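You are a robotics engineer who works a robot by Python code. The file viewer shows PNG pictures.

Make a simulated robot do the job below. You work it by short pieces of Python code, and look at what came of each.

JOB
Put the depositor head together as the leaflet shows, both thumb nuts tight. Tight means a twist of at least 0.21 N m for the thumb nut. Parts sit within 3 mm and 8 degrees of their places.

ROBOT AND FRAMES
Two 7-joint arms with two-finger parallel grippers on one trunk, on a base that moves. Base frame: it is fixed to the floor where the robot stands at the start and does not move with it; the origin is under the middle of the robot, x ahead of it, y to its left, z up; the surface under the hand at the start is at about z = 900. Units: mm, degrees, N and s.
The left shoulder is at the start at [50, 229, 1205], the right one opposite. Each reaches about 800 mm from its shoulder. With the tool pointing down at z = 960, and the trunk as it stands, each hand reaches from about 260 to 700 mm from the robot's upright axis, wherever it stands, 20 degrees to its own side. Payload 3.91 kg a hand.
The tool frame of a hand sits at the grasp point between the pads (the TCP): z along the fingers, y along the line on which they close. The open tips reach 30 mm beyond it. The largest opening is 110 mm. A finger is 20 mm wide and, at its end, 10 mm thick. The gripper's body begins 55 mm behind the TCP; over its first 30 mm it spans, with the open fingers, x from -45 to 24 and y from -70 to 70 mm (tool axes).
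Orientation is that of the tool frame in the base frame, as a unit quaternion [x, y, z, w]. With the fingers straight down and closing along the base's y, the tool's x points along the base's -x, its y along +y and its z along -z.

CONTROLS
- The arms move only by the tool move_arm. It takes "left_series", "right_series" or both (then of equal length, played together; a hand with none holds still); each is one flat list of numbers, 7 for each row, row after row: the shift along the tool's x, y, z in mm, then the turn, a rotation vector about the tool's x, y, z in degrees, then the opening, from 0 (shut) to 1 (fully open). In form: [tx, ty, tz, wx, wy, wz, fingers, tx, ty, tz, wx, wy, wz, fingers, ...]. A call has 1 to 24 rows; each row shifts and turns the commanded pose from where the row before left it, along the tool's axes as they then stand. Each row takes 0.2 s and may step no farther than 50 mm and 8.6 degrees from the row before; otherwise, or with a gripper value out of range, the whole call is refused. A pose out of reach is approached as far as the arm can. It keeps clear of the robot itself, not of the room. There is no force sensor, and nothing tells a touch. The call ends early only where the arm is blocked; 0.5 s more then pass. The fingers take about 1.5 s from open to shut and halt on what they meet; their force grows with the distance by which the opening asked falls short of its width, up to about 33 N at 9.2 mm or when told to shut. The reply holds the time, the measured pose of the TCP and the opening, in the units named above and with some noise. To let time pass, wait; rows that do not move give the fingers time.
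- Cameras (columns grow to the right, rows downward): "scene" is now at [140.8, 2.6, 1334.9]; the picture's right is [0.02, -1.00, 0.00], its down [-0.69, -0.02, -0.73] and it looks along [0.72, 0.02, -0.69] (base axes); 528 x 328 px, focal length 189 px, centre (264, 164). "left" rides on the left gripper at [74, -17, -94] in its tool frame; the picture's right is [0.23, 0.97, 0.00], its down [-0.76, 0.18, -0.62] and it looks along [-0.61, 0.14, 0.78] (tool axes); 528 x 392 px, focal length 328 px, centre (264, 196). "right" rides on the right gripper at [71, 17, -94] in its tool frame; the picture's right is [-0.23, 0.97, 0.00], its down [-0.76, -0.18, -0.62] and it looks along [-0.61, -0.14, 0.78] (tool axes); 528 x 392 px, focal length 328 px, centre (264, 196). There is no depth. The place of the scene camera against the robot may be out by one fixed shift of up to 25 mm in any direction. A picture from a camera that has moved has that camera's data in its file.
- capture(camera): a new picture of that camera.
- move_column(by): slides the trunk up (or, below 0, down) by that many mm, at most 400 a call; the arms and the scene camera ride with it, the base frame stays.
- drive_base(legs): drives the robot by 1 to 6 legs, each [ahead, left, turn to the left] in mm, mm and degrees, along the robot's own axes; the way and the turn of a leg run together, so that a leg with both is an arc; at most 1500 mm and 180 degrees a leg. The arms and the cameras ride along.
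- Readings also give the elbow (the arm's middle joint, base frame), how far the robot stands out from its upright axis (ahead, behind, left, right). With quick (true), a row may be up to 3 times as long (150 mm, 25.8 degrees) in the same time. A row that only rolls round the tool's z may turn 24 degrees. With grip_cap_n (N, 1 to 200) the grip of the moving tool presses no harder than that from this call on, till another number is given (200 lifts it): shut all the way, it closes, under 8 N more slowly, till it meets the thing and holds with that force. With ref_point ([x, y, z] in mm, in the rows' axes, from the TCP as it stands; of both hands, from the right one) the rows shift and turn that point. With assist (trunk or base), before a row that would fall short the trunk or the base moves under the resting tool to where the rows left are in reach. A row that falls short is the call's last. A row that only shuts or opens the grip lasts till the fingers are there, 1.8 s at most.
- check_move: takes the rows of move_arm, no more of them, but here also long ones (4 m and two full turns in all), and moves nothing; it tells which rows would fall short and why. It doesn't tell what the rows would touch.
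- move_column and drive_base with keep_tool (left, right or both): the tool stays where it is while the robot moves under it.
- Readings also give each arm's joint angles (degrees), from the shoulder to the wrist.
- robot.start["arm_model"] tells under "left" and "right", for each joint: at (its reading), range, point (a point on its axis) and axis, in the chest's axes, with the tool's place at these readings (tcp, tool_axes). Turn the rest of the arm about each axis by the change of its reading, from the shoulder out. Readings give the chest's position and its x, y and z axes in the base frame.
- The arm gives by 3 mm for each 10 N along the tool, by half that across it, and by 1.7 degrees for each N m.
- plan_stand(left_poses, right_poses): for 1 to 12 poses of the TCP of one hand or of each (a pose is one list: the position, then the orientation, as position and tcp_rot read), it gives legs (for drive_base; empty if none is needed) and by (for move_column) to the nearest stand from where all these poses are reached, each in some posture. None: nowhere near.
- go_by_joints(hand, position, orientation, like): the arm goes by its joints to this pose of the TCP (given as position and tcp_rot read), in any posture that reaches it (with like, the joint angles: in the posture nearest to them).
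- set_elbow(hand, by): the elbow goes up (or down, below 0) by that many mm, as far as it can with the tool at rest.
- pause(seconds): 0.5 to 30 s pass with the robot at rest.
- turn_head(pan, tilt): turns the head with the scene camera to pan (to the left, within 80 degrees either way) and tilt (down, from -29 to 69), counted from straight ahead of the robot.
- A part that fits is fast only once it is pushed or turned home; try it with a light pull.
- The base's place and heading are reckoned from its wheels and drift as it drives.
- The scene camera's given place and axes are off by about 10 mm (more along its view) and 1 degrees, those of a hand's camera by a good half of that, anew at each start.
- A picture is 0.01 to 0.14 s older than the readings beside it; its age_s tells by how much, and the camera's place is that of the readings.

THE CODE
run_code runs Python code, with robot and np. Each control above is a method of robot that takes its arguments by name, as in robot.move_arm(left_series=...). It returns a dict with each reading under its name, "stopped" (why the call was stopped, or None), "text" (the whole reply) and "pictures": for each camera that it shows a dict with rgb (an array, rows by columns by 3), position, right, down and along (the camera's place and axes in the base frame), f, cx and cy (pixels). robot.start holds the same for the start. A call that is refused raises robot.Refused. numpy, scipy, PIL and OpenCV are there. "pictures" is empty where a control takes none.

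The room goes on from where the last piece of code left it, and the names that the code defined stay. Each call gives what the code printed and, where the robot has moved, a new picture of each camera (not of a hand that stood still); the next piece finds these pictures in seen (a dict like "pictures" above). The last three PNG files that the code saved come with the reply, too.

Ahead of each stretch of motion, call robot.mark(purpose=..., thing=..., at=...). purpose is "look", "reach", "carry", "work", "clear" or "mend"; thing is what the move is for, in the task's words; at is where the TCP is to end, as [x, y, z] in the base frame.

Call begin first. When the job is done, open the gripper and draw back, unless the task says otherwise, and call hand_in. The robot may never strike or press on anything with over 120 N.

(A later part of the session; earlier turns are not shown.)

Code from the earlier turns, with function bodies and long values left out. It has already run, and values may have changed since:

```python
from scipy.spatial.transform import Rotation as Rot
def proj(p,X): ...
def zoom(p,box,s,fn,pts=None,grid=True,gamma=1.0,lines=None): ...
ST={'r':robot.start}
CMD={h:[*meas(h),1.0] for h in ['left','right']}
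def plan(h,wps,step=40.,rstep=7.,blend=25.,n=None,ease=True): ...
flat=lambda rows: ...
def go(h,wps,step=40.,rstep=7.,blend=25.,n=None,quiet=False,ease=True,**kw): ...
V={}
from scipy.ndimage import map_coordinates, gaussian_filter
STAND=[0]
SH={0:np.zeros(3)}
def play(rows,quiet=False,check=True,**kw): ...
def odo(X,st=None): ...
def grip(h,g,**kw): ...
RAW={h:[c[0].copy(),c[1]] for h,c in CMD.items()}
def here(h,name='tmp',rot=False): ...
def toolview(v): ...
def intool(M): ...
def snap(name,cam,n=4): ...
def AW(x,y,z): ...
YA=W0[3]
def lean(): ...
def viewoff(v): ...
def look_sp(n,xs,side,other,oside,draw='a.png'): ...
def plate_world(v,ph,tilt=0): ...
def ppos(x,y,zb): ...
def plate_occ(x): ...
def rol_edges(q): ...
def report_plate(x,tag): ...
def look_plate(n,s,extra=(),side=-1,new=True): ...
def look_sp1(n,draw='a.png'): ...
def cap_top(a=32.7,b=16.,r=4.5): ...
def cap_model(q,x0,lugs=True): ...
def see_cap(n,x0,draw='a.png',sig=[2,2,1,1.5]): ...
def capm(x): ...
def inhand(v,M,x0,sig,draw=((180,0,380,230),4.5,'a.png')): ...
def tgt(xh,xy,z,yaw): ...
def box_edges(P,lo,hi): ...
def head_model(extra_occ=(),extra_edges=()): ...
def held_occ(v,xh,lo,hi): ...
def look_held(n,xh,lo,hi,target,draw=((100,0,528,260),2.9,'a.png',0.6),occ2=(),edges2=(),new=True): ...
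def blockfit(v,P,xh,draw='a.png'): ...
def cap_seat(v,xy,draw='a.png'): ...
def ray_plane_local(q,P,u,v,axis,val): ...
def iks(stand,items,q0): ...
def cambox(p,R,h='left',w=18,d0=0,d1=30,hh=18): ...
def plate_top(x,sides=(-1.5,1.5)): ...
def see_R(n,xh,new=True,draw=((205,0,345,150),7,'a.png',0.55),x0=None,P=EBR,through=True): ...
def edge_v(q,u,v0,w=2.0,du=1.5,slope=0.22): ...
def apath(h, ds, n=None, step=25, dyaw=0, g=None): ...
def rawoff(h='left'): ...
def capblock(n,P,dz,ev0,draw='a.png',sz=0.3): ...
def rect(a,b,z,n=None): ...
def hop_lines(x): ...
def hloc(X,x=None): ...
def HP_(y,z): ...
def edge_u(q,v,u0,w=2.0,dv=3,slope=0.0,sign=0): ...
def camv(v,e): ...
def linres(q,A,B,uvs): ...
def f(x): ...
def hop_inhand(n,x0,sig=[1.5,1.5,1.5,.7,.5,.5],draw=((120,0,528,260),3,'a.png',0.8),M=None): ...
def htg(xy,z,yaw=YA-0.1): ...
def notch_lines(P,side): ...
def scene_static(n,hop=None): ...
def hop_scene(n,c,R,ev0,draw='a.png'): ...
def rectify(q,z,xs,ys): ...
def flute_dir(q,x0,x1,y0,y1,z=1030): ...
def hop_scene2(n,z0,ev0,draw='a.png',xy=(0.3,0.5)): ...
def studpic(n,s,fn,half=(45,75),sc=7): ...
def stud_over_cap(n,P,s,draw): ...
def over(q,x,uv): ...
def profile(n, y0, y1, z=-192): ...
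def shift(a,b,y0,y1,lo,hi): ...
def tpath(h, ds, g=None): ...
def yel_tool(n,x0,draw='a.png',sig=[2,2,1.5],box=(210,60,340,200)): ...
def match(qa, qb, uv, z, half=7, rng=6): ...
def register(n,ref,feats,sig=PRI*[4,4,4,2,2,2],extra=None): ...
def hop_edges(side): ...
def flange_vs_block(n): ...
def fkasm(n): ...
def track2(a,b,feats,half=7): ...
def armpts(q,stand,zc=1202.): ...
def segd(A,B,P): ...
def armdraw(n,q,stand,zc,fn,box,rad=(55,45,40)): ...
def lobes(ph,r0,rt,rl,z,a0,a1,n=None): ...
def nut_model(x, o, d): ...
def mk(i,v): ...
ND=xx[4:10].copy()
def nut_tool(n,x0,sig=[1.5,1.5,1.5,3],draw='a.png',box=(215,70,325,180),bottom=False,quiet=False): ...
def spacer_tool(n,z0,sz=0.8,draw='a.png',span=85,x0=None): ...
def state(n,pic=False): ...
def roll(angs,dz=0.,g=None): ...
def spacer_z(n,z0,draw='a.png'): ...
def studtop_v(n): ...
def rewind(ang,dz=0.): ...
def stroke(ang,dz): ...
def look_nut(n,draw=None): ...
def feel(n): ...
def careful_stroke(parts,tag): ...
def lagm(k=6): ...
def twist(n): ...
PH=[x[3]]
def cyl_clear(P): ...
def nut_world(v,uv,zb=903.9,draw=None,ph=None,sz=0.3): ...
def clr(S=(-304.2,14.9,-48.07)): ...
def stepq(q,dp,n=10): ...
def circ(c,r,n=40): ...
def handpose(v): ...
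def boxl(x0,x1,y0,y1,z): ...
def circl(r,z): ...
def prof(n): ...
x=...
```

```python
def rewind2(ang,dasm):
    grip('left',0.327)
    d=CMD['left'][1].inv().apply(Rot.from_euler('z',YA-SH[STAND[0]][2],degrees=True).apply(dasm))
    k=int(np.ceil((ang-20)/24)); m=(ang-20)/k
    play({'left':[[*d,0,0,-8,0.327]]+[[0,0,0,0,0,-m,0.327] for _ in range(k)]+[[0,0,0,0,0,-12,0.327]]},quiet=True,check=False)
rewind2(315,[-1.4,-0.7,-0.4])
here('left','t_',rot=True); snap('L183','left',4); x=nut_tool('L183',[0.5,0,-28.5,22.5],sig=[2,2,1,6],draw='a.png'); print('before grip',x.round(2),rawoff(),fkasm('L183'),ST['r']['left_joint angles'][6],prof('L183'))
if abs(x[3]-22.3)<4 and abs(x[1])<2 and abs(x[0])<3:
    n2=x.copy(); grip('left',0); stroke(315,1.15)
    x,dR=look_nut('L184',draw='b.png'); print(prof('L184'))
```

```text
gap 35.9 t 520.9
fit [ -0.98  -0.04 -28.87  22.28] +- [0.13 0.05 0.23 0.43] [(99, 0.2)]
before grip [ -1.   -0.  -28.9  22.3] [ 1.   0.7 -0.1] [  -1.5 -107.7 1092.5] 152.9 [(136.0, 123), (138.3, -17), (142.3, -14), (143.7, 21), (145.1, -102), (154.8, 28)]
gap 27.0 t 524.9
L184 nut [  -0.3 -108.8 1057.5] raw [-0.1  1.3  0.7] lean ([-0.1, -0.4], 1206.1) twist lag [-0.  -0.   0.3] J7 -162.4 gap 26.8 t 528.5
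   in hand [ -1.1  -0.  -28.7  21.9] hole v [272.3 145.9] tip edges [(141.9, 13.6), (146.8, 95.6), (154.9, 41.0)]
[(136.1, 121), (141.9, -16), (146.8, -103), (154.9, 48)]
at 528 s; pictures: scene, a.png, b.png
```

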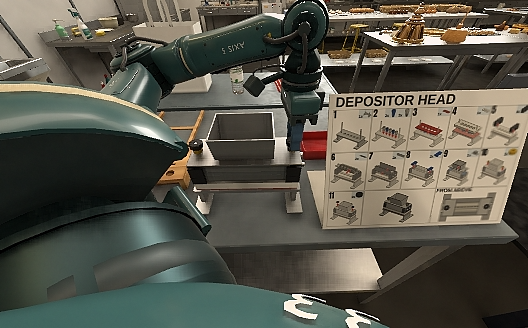

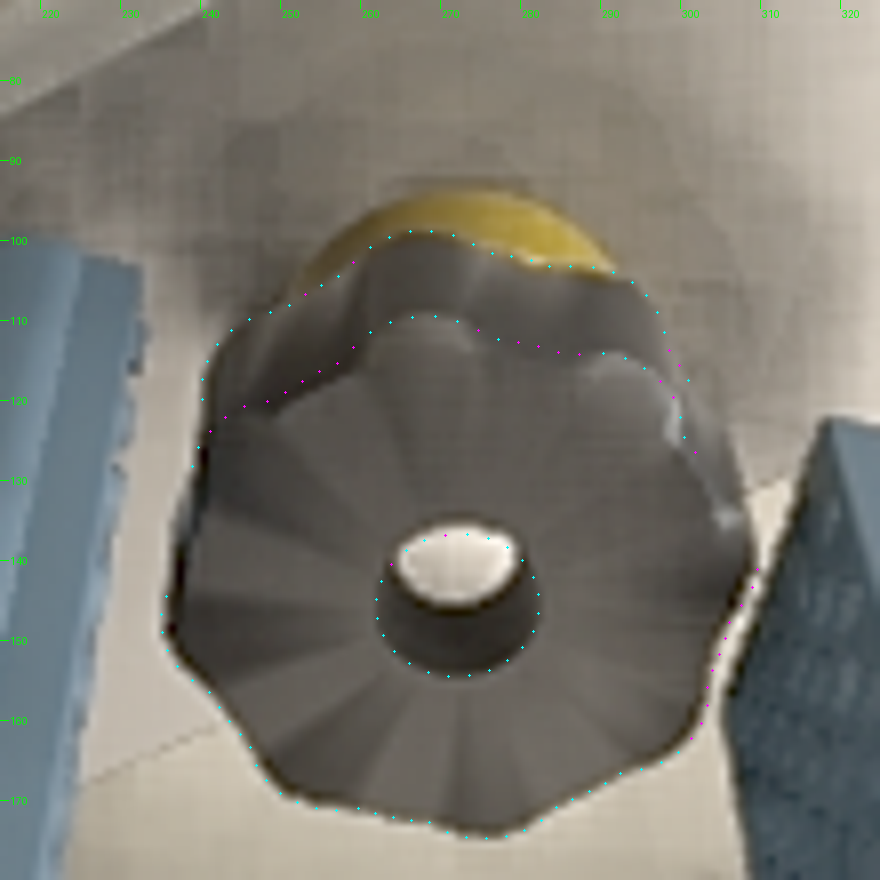

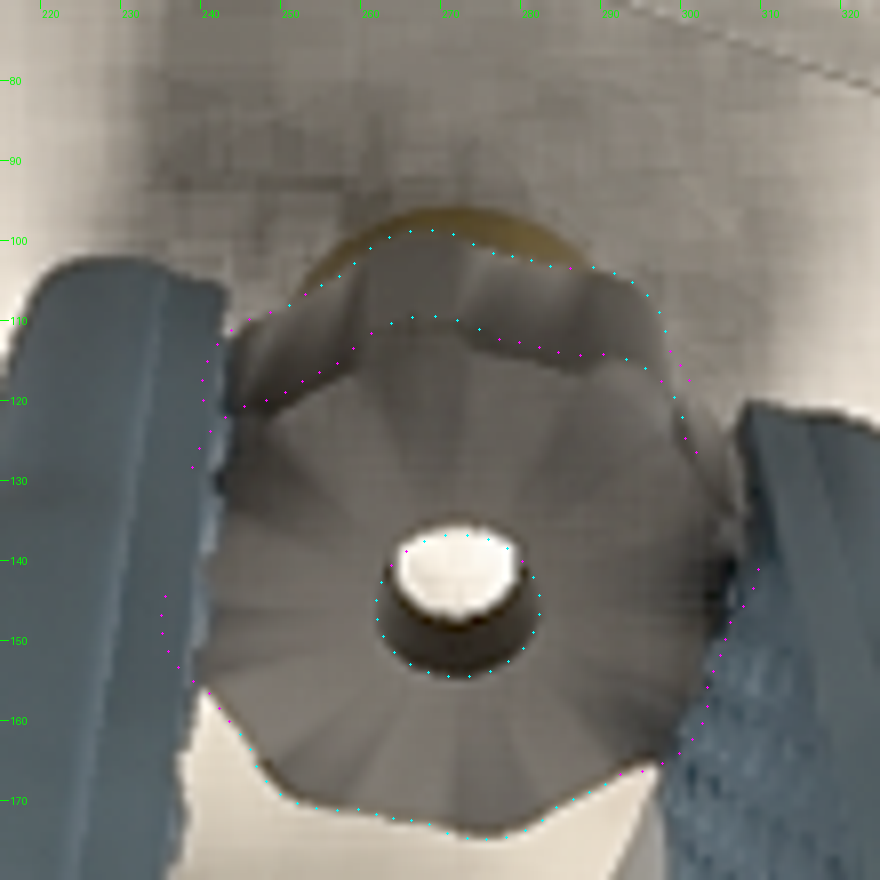

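```python
rewind2(315,[0.5,0.2,0.0])
here('left','t_',rot=True); snap('L185','left',4); x=nut_tool('L185',[0,0,-28.5,22.5],sig=[2,2,1,6],draw='a.png'); print('before grip',x.round(2),rawoff(),fkasm('L185'),ST['r']['left_joint angles'][6],prof('L185'))
if abs(x[3]-22.3)<4 and abs(x[1])<2 and abs(x[0])<3:
    n2=x.copy(); grip('left',0); stroke(315,1.15)
    x,dR=look_nut('L186',draw='b.png'); print(prof('L186'))
```

```text
gap 36.0 t 529.0
fit [  0.3   -0.54 -29.08  21.52] +- [0.12 0.05 0.21 0.38] [(101, 0.18)]
before grip [  0.3  -0.5 -29.1  21.5] [0.8 0.  1. ] [  -0.8 -106.8 1090.2] 152.5 [(138.1, 93), (144.0, -17), (146.8, 27), (148.2, -111), (156.7, 25)]
gap 26.6 t 533.0
L186 nut [  -1.5 -106.6 1057. ] raw [ 1.6 -0.7  0. ] lean ([-0.4, 0.1], 1205.4) twist lag [ 0.  -0.1  0.1] J7 -162.4 gap 26.6 t 536.4
   in hand [  0.   -0.  -28.8  21.1] hole v [271.7 147.9] tip edges [(150.1, 144.0), (156.8, 34.1)]
[(138.0, 133), (148.6, 14), (150.1, -163), (156.8, 39)]
at 536 s; pictures: scene, a.png, b.png
```

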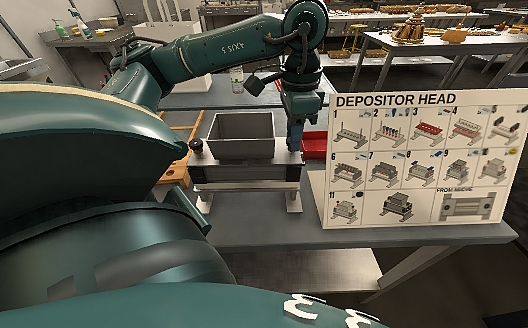

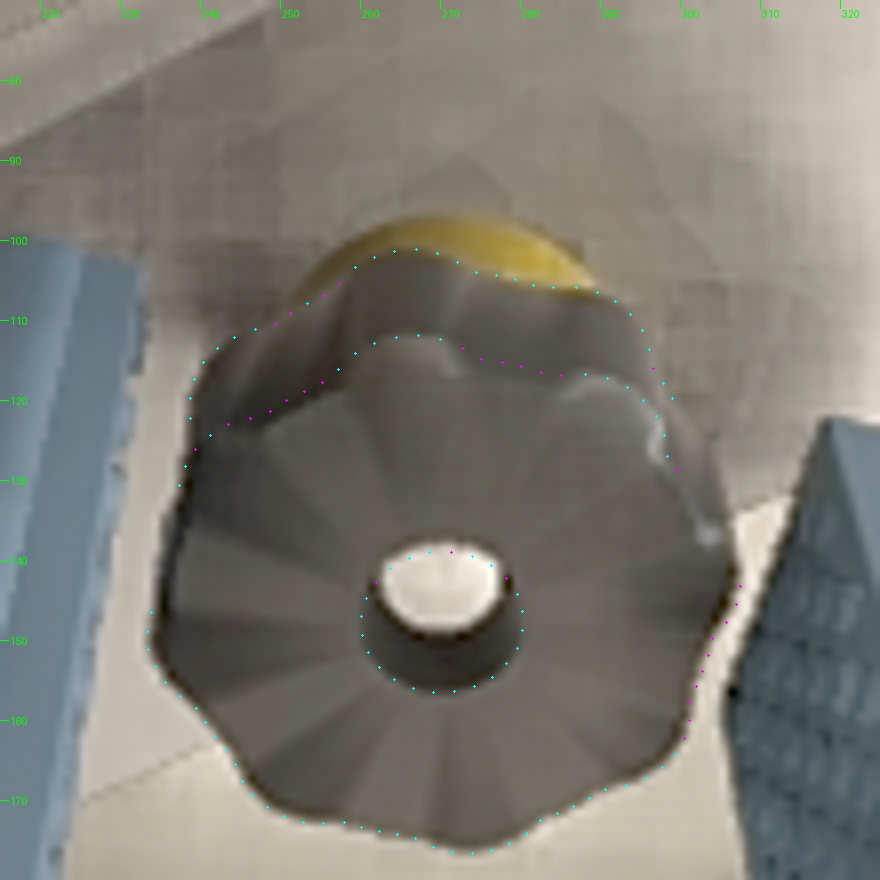

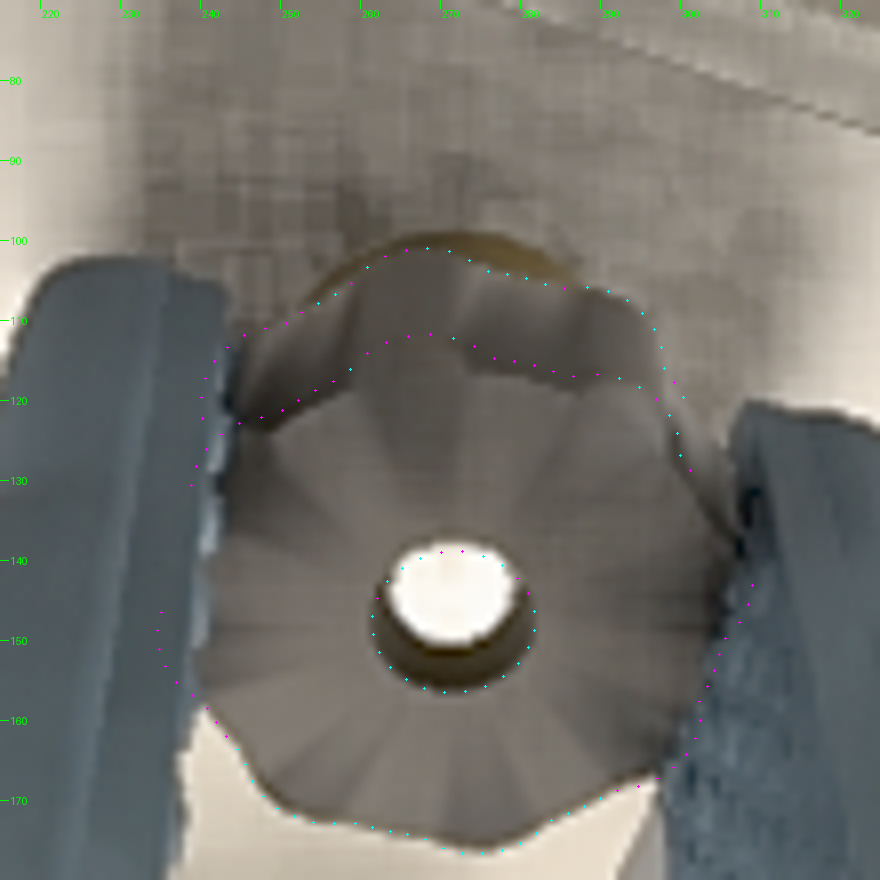

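```python
rewind2(315,[0.0,0.0,-0.6])
here('left','t_',rot=True); snap('L187','left',4); x=nut_tool('L187',[0,0,-28.5,22.5],sig=[2,2,1,6],draw='a.png'); print('before grip',x.round(2),rawoff(),fkasm('L187'),ST['r']['left_joint angles'][6],prof('L187'))
assert abs(x[3]-22.3)<4 and abs(x[1])<2 and abs(x[0])<3
n2=x.copy(); n2[1]=0; n2[3]=22; g0=grip('left',0)['left_finger_gap']
stroke(180,0.65); tot=180; i=0
while True:
    lag,x,g=feel(f'L188_{i}'); print('   turned',tot)
    if lag<-0.5 or abs(x[3]-22.0)>2.5 or g>g0+0.5: print('resists'); break
    if tot>=315: break
    roll([15],dz=0.05); tot+=15; i+=1
last=f'L188_{i}'; nut_tool(last,x,sig=[1.5,1.5,1,8],draw='b.png'); print(prof(last))
```

```text
gap 35.9 t 537.0
fit [  0.2   -0.91 -28.7   21.29] +- [0.12 0.04 0.21 0.41] [(103, 0.16)]
before grip [  0.2  -0.9 -28.7  21.3] [ 1.1 -0.6  0.3] [  -1.  -106.1 1089.3] 152.6 [(138.9, 101), (140.4, -16), (147.6, 21), (149.7, -108), (156.8, 27)]
gap 26.9 t 540.9
L188_0 lag 0.21 phase [  0.1   0.1 -28.5  22. ] gap 26.9 J7 -27.6 z 1088.9 raw [ 1.9 -0.7 -0. ] [151.2]
   turned 180
L188_1 lag 0.38 phase [  0.1   0.1 -28.6  21.8] gap 26.9 J7 -42.7 z 1088.9 raw [ 1.6 -0.9 -0. ] [151.1]
   turned 195
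L188_2 lag -0.01 phase [  0.2   0.1 -28.7  21.5] gap 26.9 J7 -57.3 z 1089.2 raw [ 1.7 -0.8 -0.4] [151.1]
   turned 210
L188_3 lag 0.07 phase [  0.1   0.  -28.6  21.5] gap 26.9 J7 -72.3 z 1089.2 raw [ 1.5 -0.7 -0.5] [151.1]
   turned 225
L188_4 lag 0.1 phase [  0.2  -0.  -28.6  21.4] gap 26.9 J7 -87.4 z 1089.0 raw [ 1.5 -0.8 -0.3] []
   turned 240
L188_5 lag -0.05 phase [  0.1  -0.  -28.4  22. ] gap 26.9 J7 -102.3 z 1088.8 raw [ 1.6 -0.5 -0.2] []
   turned 255
L188_6 lag 0.44 phase [  0.2   0.1 -28.6  22. ] gap 26.9 J7 -117.7 z 1088.8 raw [ 1.6 -0.6 -0.2] [151.3]
   turned 270
L188_7 lag 0.15 phase [  0.1  -0.  -28.5  22.3] gap 26.9 J7 -132.4 z 1088.5 raw [ 1.6 -0.7  0. ] [151.8]
   turned 285
L188_8 lag -0.06 phase [  0.1  -0.  -28.6  22.7] gap 26.9 J7 -147.3 z 1088.6 raw [ 1.5 -0.7 -0.1] [152.0]
   turned 300
L188_9 lag 0.19 phase [  0.2   0.  -28.7  20.8] gap 26.9 J7 -162.5 z 1088.9 raw [ 1.7 -0.7 -0.5] [152.0]
   turned 315
fit [  0.15   0.01 -28.65  20.7 ] +- [0.16 0.07 0.28 0.53] [(72, 0.21)]
[(139.0, 138), (152.0, -145), (157.0, 43)]
at 548 s; pictures: scene, a.png, b.png
```

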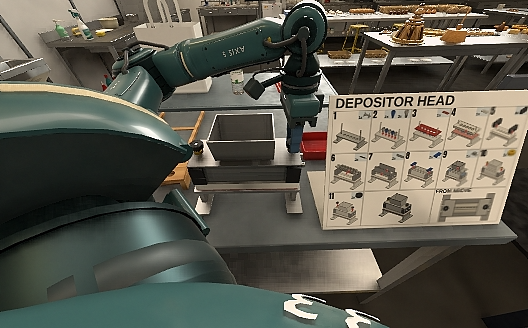

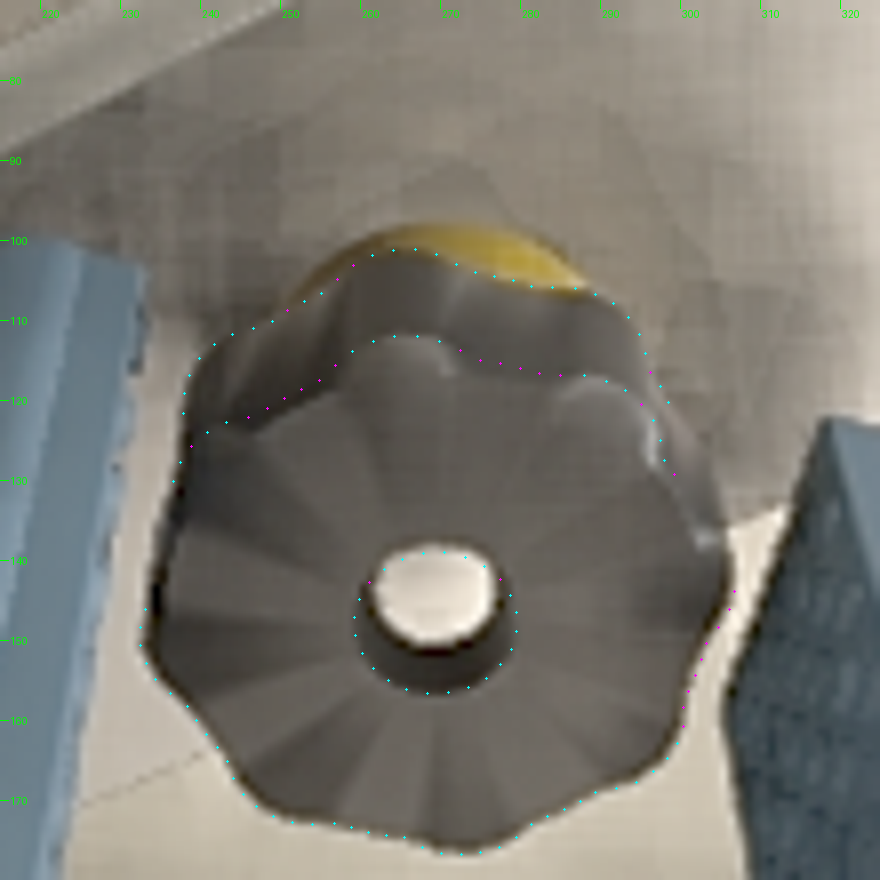

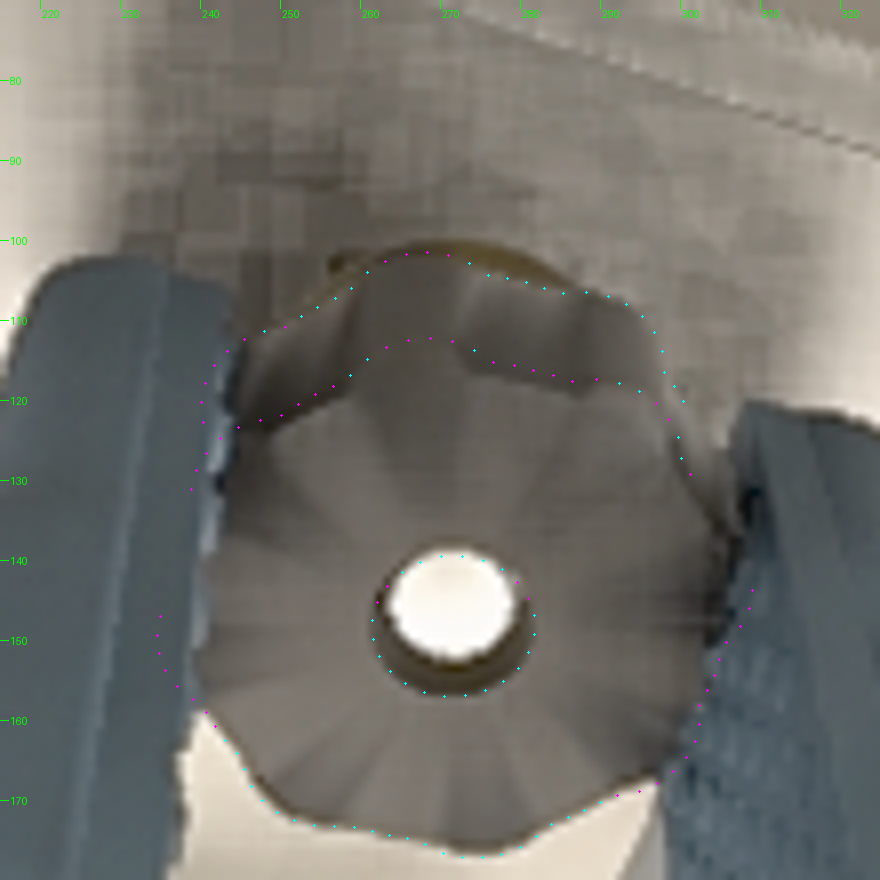

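```python
rewind2(180,[-0.4,0.2,-0.3])
here('left','t_',rot=True); snap('L189','left',4); x=nut_tool('L189',[0,0,-28.5,22.5],sig=[2,2,1,6],draw='a.png'); print('before grip',x.round(2),rawoff(),fkasm('L189'),ST['r']['left_joint angles'][6],prof('L189'))
assert abs(x[3]-22.3)<4 and abs(x[1])<2 and abs(x[0])<3
n2=x.copy(); n2[1]=0; n2[3]=22; g0=grip('left',0)['left_finger_gap']
tot=0; i=0
while tot<180:
    roll([18],dz=0.06); tot+=18
    lag,x,g=feel(f'L190_{i}'); last=f'L190_{i}'; print('   turned',tot); i+=1
    if lag<-0.5 or abs(x[3]-22.0)>2.5 or g>g0+0.5: print('resists'); break
nut_tool(last,x,sig=[1.5,1.5,1,8],draw='b.png'); print(prof(last))
```

```text
gap 35.9 t 548.9
fit [  0.76  -0.43 -27.38  21.46] +- [0.12 0.04 0.22 0.39] [(105, 0.2)]
before grip [  0.8  -0.4 -27.4  21.5] [ 0.  -0.2  1.1] [  -0.3 -106.4 1087. ] 17.9 [(154.0, -21), (159.9, 17)]
gap 27.1 t 551.7
L190_0 lag 0.06 phase [  0.7   0.  -27.   21.8] gap 27.2 J7 -0.4 z 1087.1 raw [-0.  -0.6  1. ] []
   turned 18
L190_1 lag -0.23 phase [  0.6   0.  -26.9  21.9] gap 27.2 J7 -18.1 z 1087.3 raw [ 0.1 -0.2  0.8] [155.0]
   turned 36
L190_2 lag -0.07 phase [  0.5   0.  -26.9  21.8] gap 27.2 J7 -36.1 z 1086.8 raw [ 0.  -0.3  1.1] [142.1, 155.1]
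   turned 54
L190_3 lag -0.61 phase [  0.6   0.  -27.   21.8] gap 27.2 J7 -53.7 z 1086.7 raw [ 0.5 -0.6  1.2] [142.0, 155.1]
   turned 72
resists
fit [  0.56   0.02 -26.93  21.76] +- [0.14 0.06 0.25 0.43] [(77, 0.17)]
[(142.0, 124), (153.7, 23), (155.1, -171), (160.0, 44)]
at 554 s; pictures: scene, left, a.png, b.png
```

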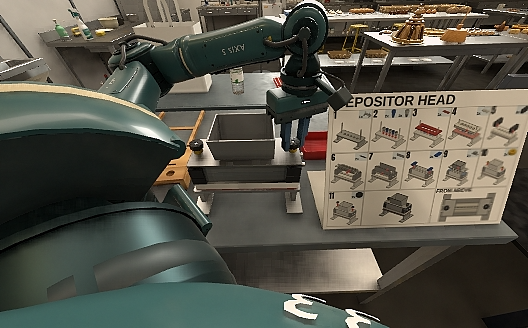

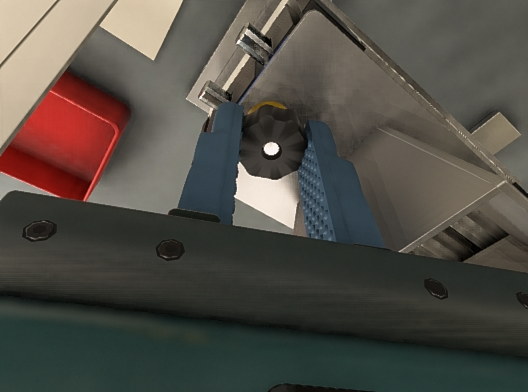

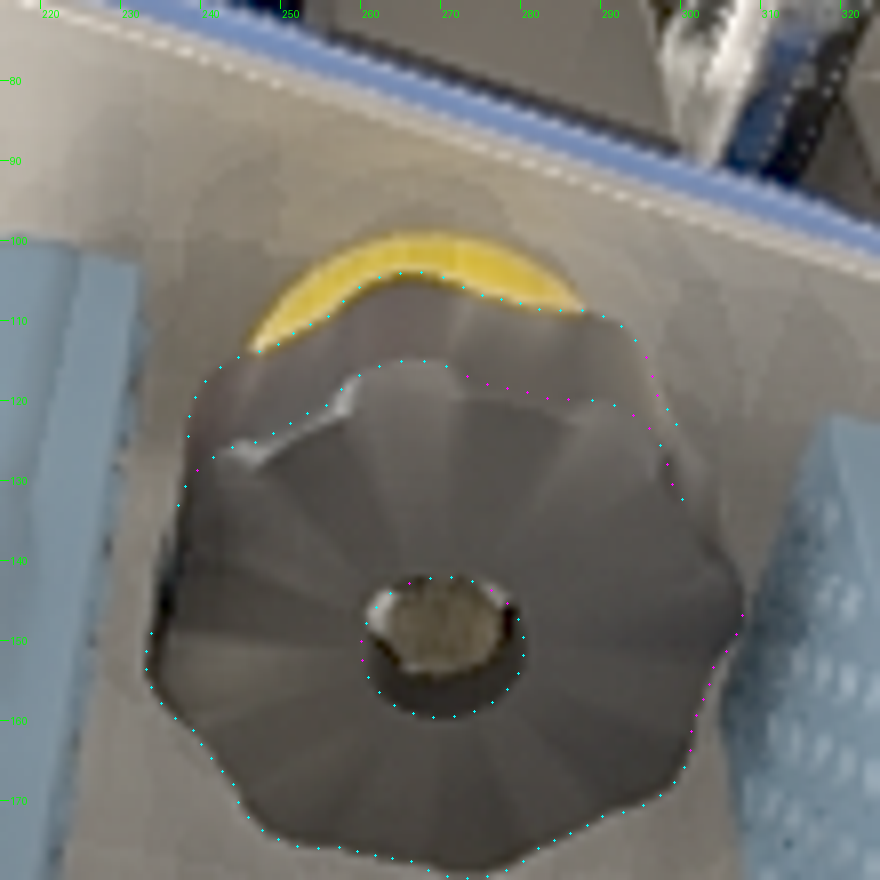

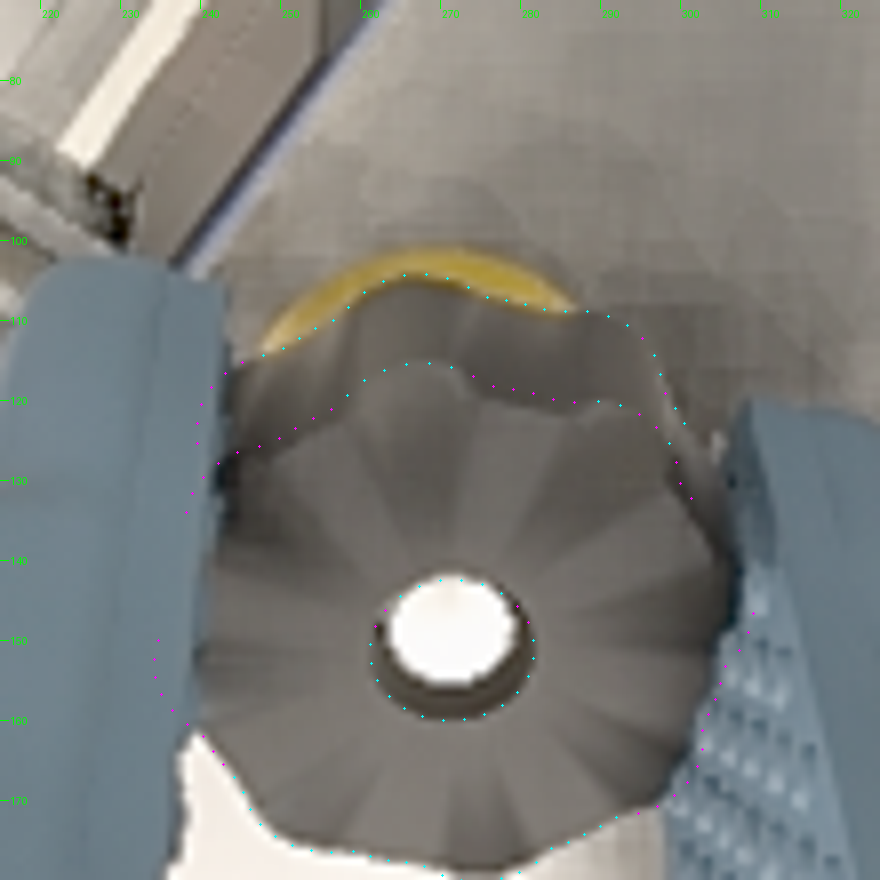

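```python
PH[0]=21.8
for k in range(2): twist(f'U{k}')
for k in range(2,6):
    roll([3.0]); lag,x=twist(f'U{k}')
    if lag<-1.0: break
print(RAW['left'][1].inv().as_quat() is not None, lean())
```

```text
U0 lag -0.61 phase [  0.5   0.  -26.9  21.6] gap 27.2 J7 -53.7
U1 lag -0.61 phase [  0.6   0.  -26.9  21.8] gap 27.2 J7 -53.7
U2 lag -0.39 phase [  0.6   0.  -26.9  21.7] gap 27.2 J7 -56.8
U3 lag -0.84 phase [  0.6   0.  -26.9  21.8] gap 27.2 J7 -59.3
U4 lag -0.94 phase [  0.6   0.  -27.   22.1] gap 27.2 J7 -62.2
U5 lag -0.87 phase [  0.5   0.  -27.   22.4] gap 27.2 J7 -65.3
True ([0.0, 0.0], 1207.3)
at 556 s; pictures: scene, left
```

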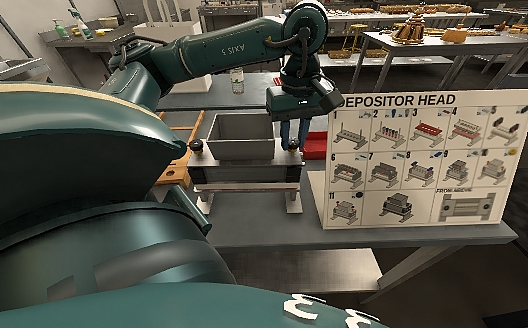

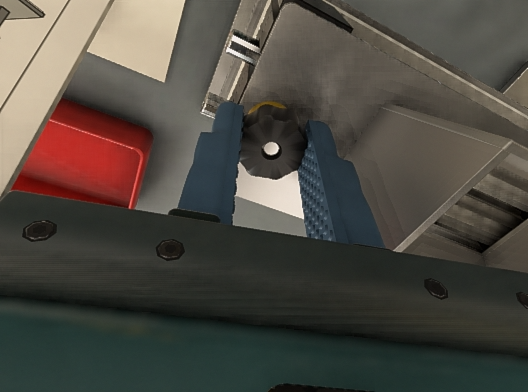

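```python
roll([5.0]); lag,x=twist('U6'); twist('U7')
nut_tool('U7',x,sig=[1.5,1.5,1,8],draw='a.png'); print(prof('U7'))
snap('S71','scene',6); zoom(V['S71'],(170,60,350,230),6,'b.png',gamma=0.8)
```

```text
U6 lag -1.05 phase [  0.5   0.  -27.1  23. ] gap 27.2 J7 -70.1
U7 lag -1.05 phase [  0.5   0.  -27.1  22.9] gap 27.2 J7 -70.1
fit [  0.45   0.02 -27.    22.83] +- [0.14 0.06 0.25 0.5 ] [(76, 0.16)]
[(142.0, 89), (143.3, -15), (152.8, 18), (154.8, -85), (159.9, 49)]
at 556 s; pictures: scene, left, a.png, b.png
```

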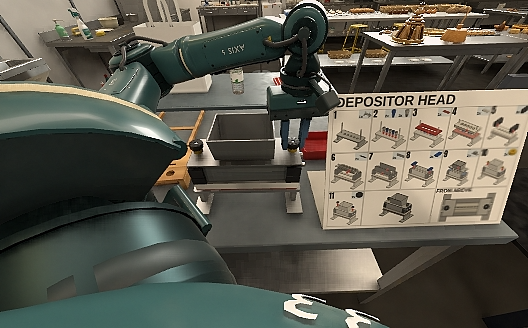

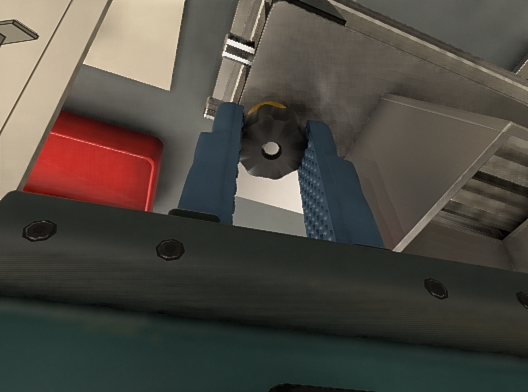

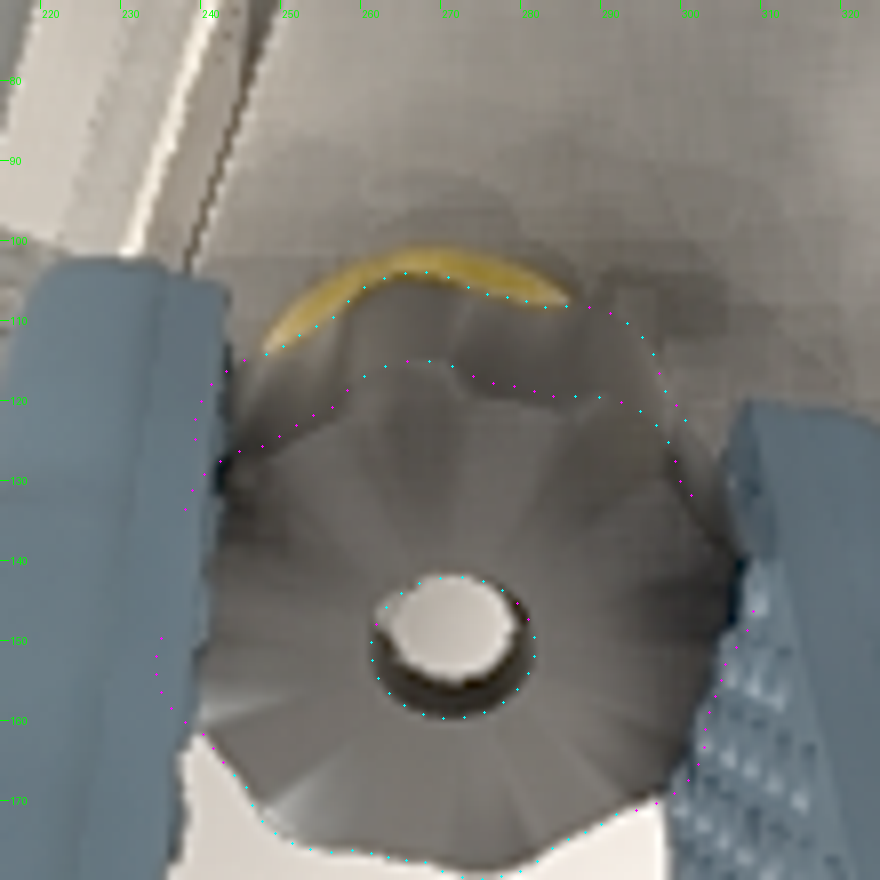

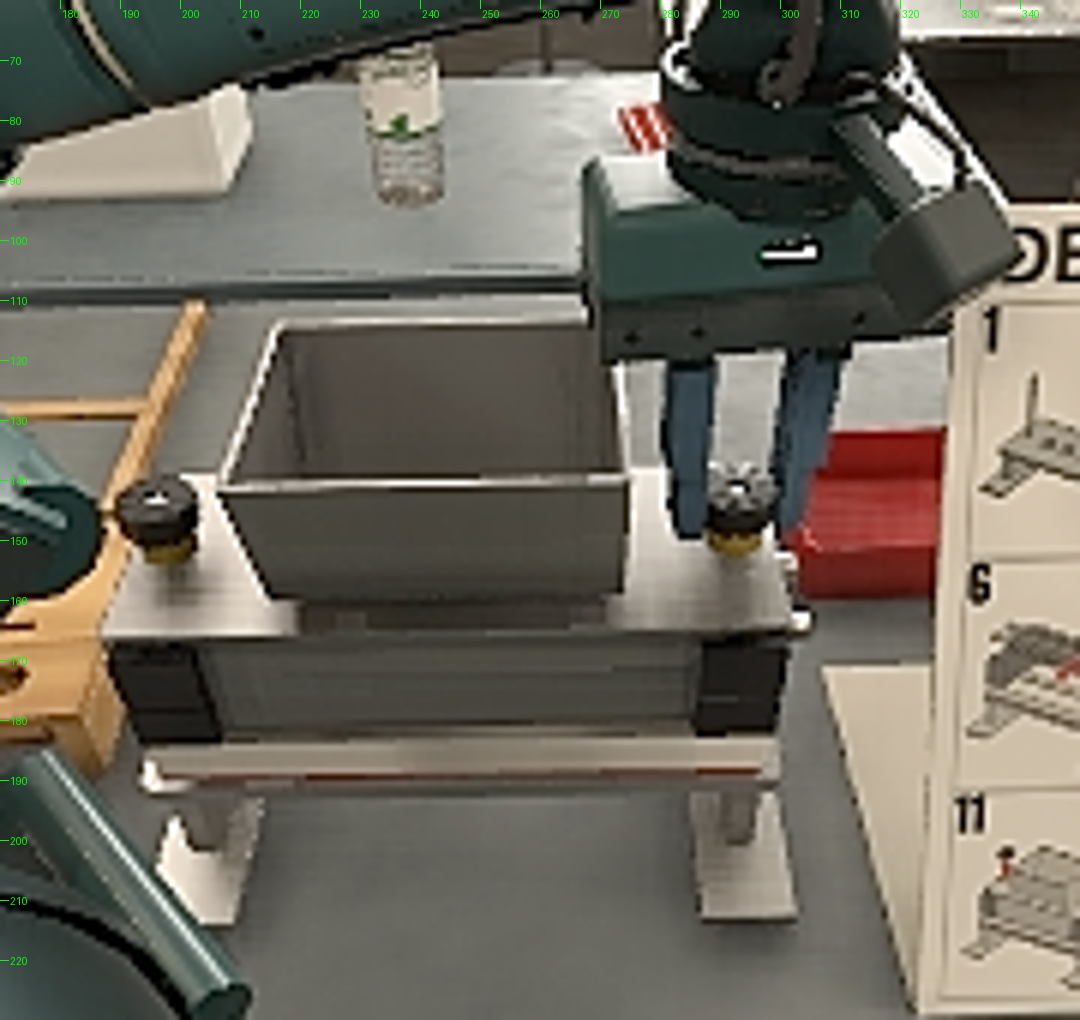

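```python
here('left','t_',rot=True); p0,R0,_=CMD['left']
pe=odo(AW(-45,-20,1235))
wps=[(p0+[0,0,85],R0,0.327),(pe,Rot.from_euler('z',-15,degrees=True)*R0,1.0)]
rows=plan('left',wps,step=32,blend=20); t=robot.check_move(left_series=flat(rows))['text']; print(t)
assert 'every row is in reach' in t
robot.mark(purpose='clear',thing='second thumb nut',at=pe.round(0).tolist())
grip('left',0.327)
go('left',wps,step=32,blend=20)
snap('L191','left',6); snap('S72','scene',8)
zoom(V['L191'],(0,0,528,260),2.6,'a.png',gamma=0.8,grid=False)
zoom(V['S72'],(160,80,340,230),7,'b.png',gamma=0.8)
print(fkasm('L191'),ST['r']['left_finger_gap'],ST['r']['right_finger_gap'])
```

```text
every row is in reach
gap 35.7 t 557.0
left at [ 448.    27.9 1234.9] err [ 0.5  0.9 -0.1] rot err [ 0.   0.7 -1. ] gap 110.0 J [139.8, 73.5, -96.7, 123.0, -53.2, 115.1, -84.4] elb [570.3, 265.7, 1286.4] t 559.1
[ -44.3  -19.2 1234.8] 110.0 44.0
at 559 s; pictures: scene, left, a.png, b.png
```

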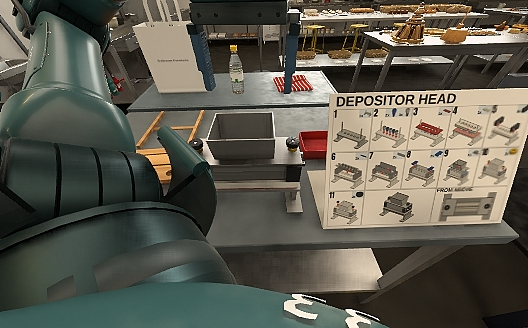

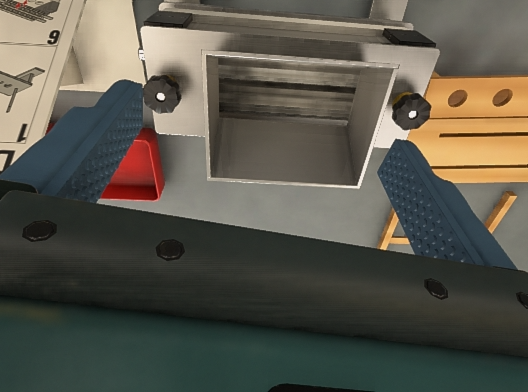

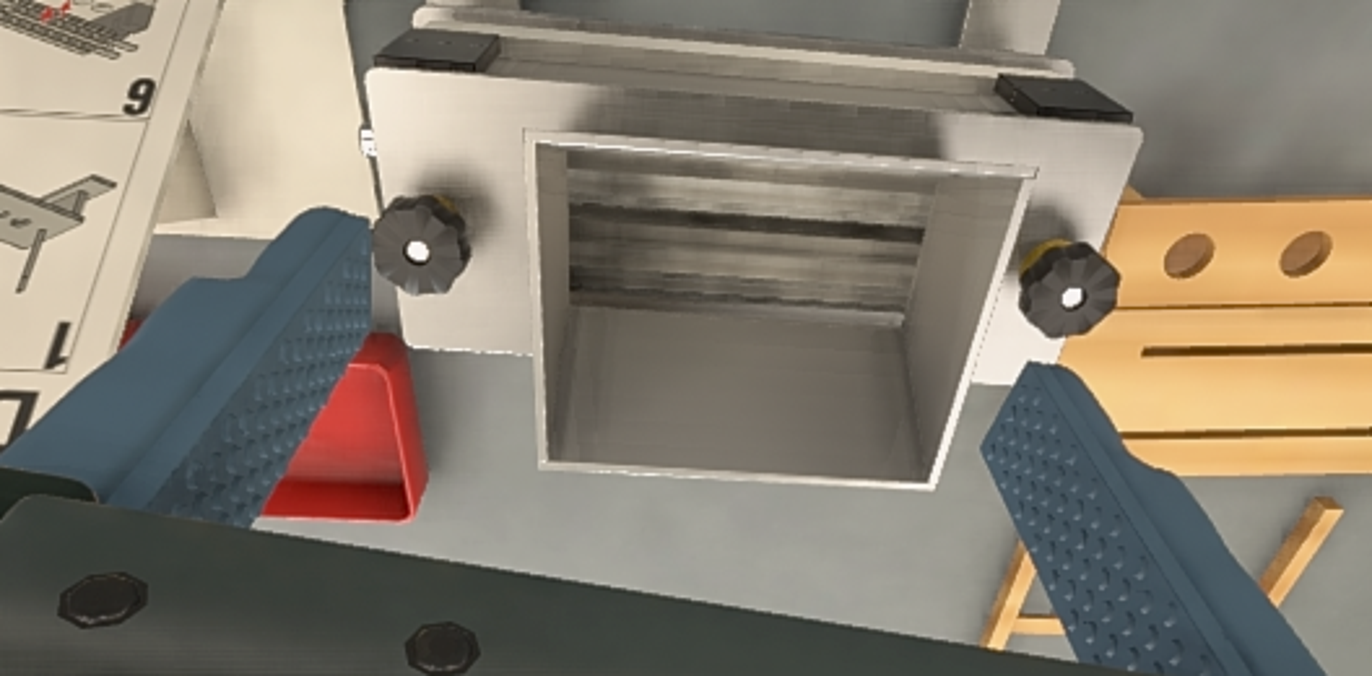

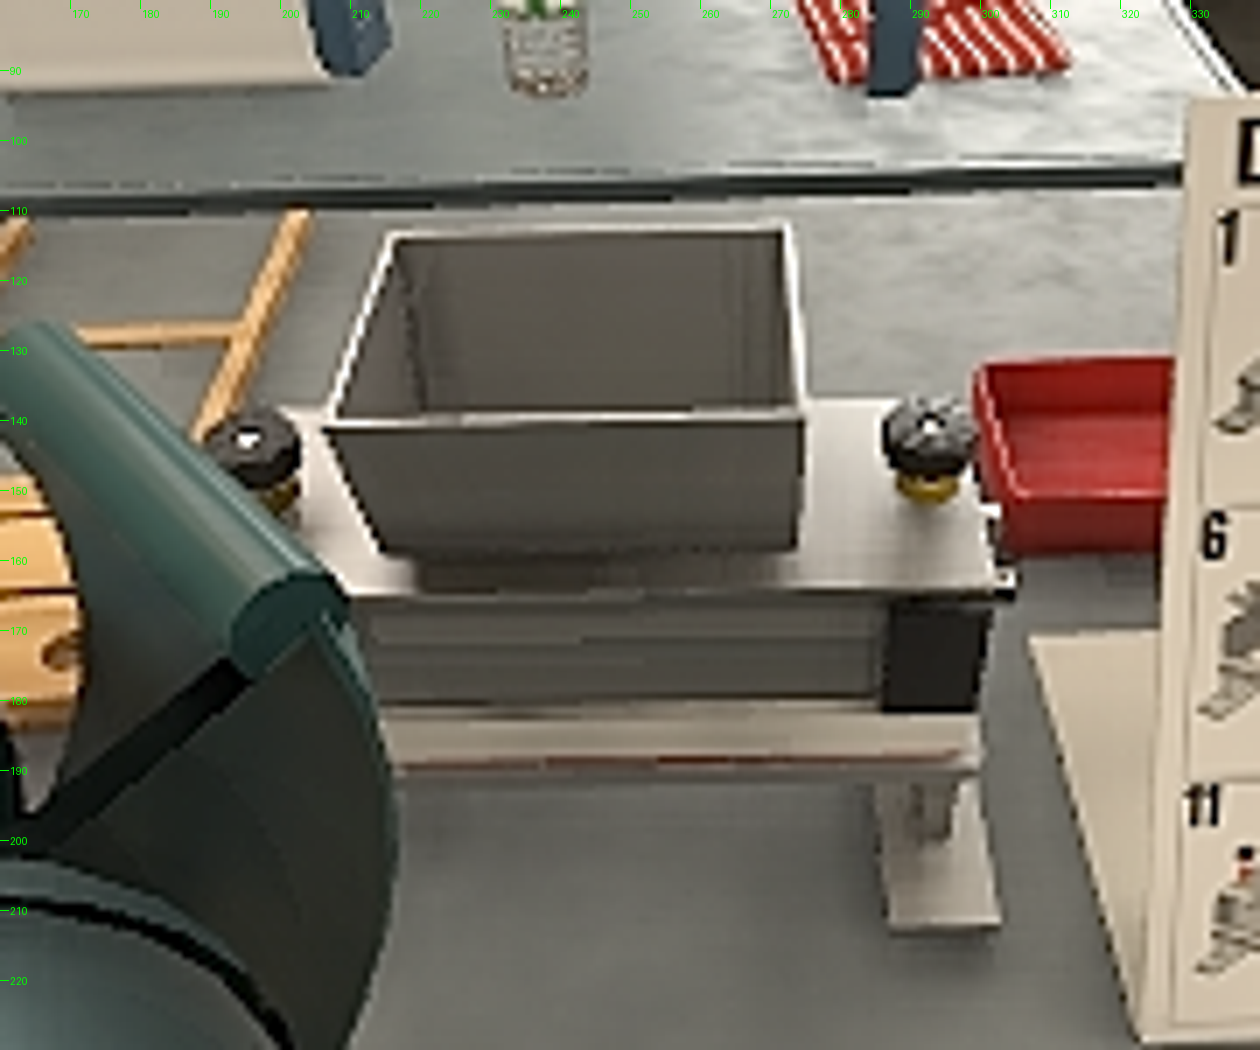

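```python
for v,nm in(('T2','left'),('U7','right')):
    p,R=handpose(v); x=nut_tool(v,[0,0,-27,23.5],sig=[2,2,1,8],draw=None,quiet=True); print(nm,'when tightened: lobes',round((np.degrees(np.arctan2(*(-R.apply([1,0,0]))[1::-1]))+x[3])%45,1),'z',round(p[2]+x[2],1))
nut_world('L191',(161,97),zb=1060,sz=1.5,draw='a.png'); nut_world('L191',(412,114),zb=1060,sz=1.5,draw='b.png')
zoom(V['S72'],(0,0,528,328),2.5,'c.png',grid=False,gamma=0.8)
```

```text
left when tightened: lobes 24.7 z 1060.4
right when tightened: lobes 18.8 z 1059.8
L191 [[489.9, -104.7, 1059.9, -0.1], [491.1, -106.2, 1058.9, 19.6], [491.1, -106.2, 1058.9, 19.9], [491.0, -106.2, 1058.9, 19.7], [491.1, -106.2, 1058.9, 20.1], [491.1, -106.2, 1058.9, 20.1]]
L191 [[530.9, 105.5, 1060.6, -0.4], [530.9, 106.1, 1060.3, 2.5], [533.1, 106.8, 1058.6, 25.1], [533.1, 106.8, 1058.6, 25.0], [533.1, 106.8, 1058.6, 25.1], [533.1, 106.8, 1058.6, 25.1]]
at 559 s; pictures: a.png, b.png, c.png
```

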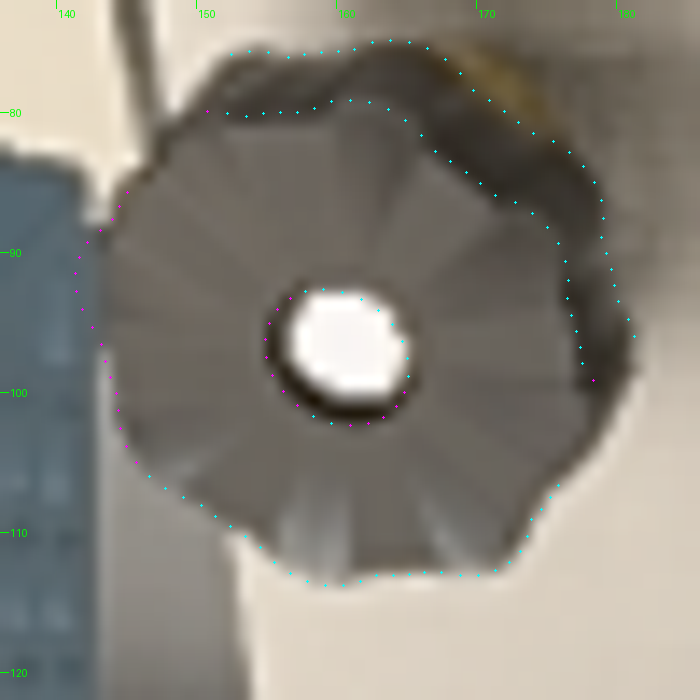

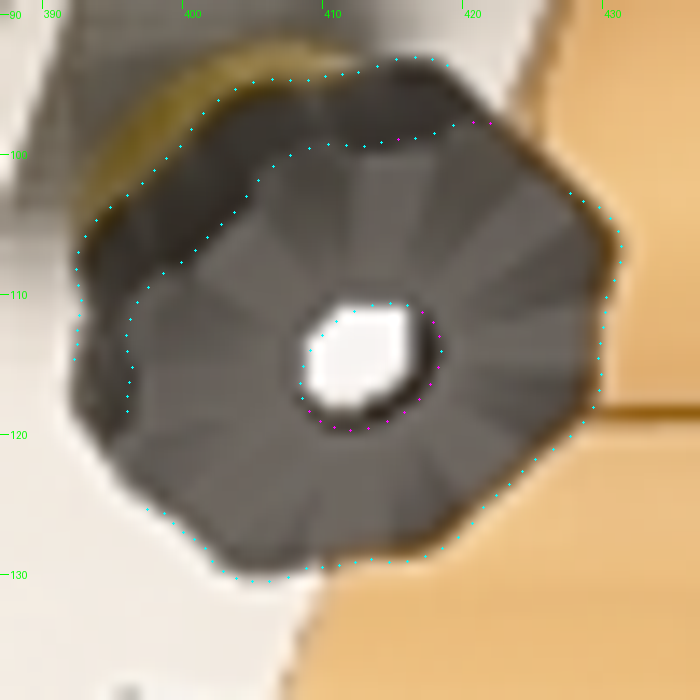

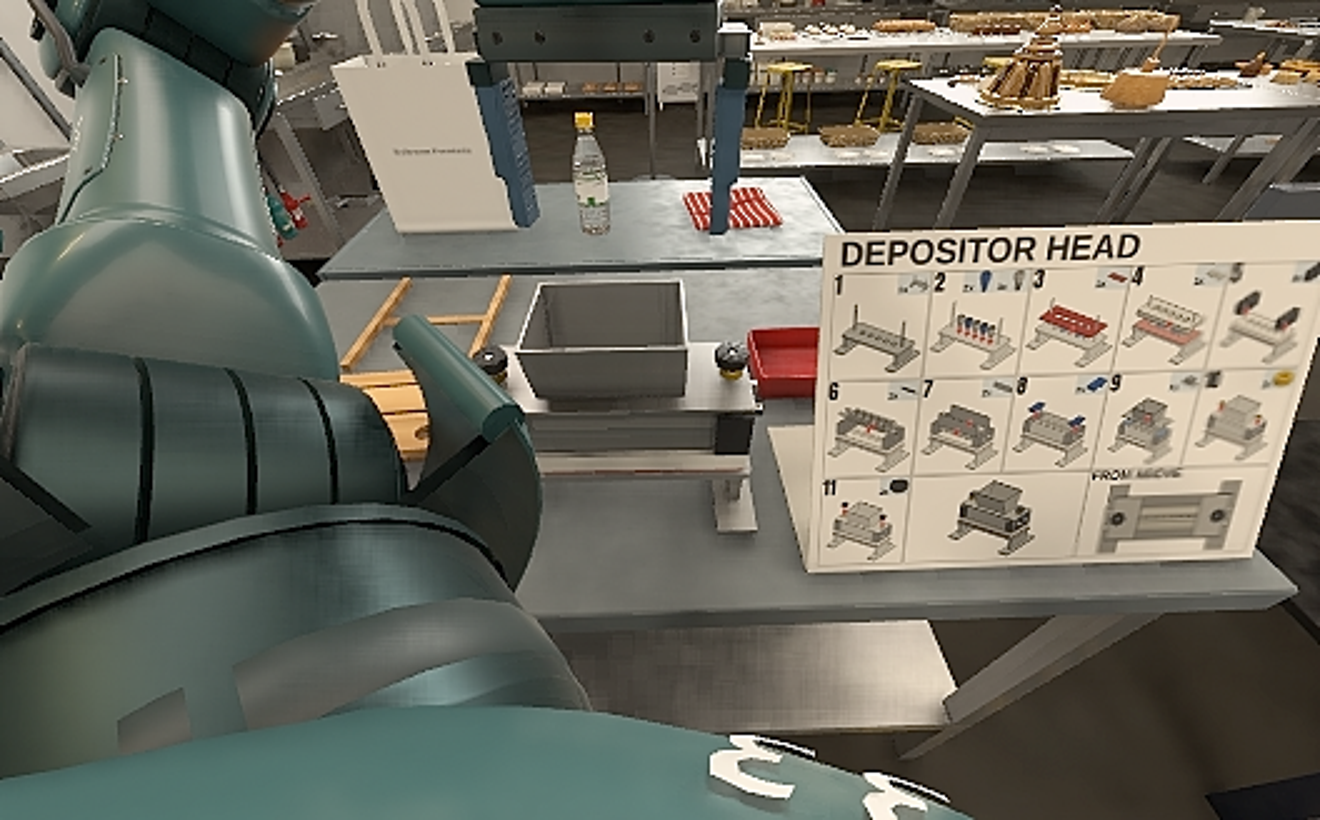

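Request:
hand_in()

```text
Handed in.
```

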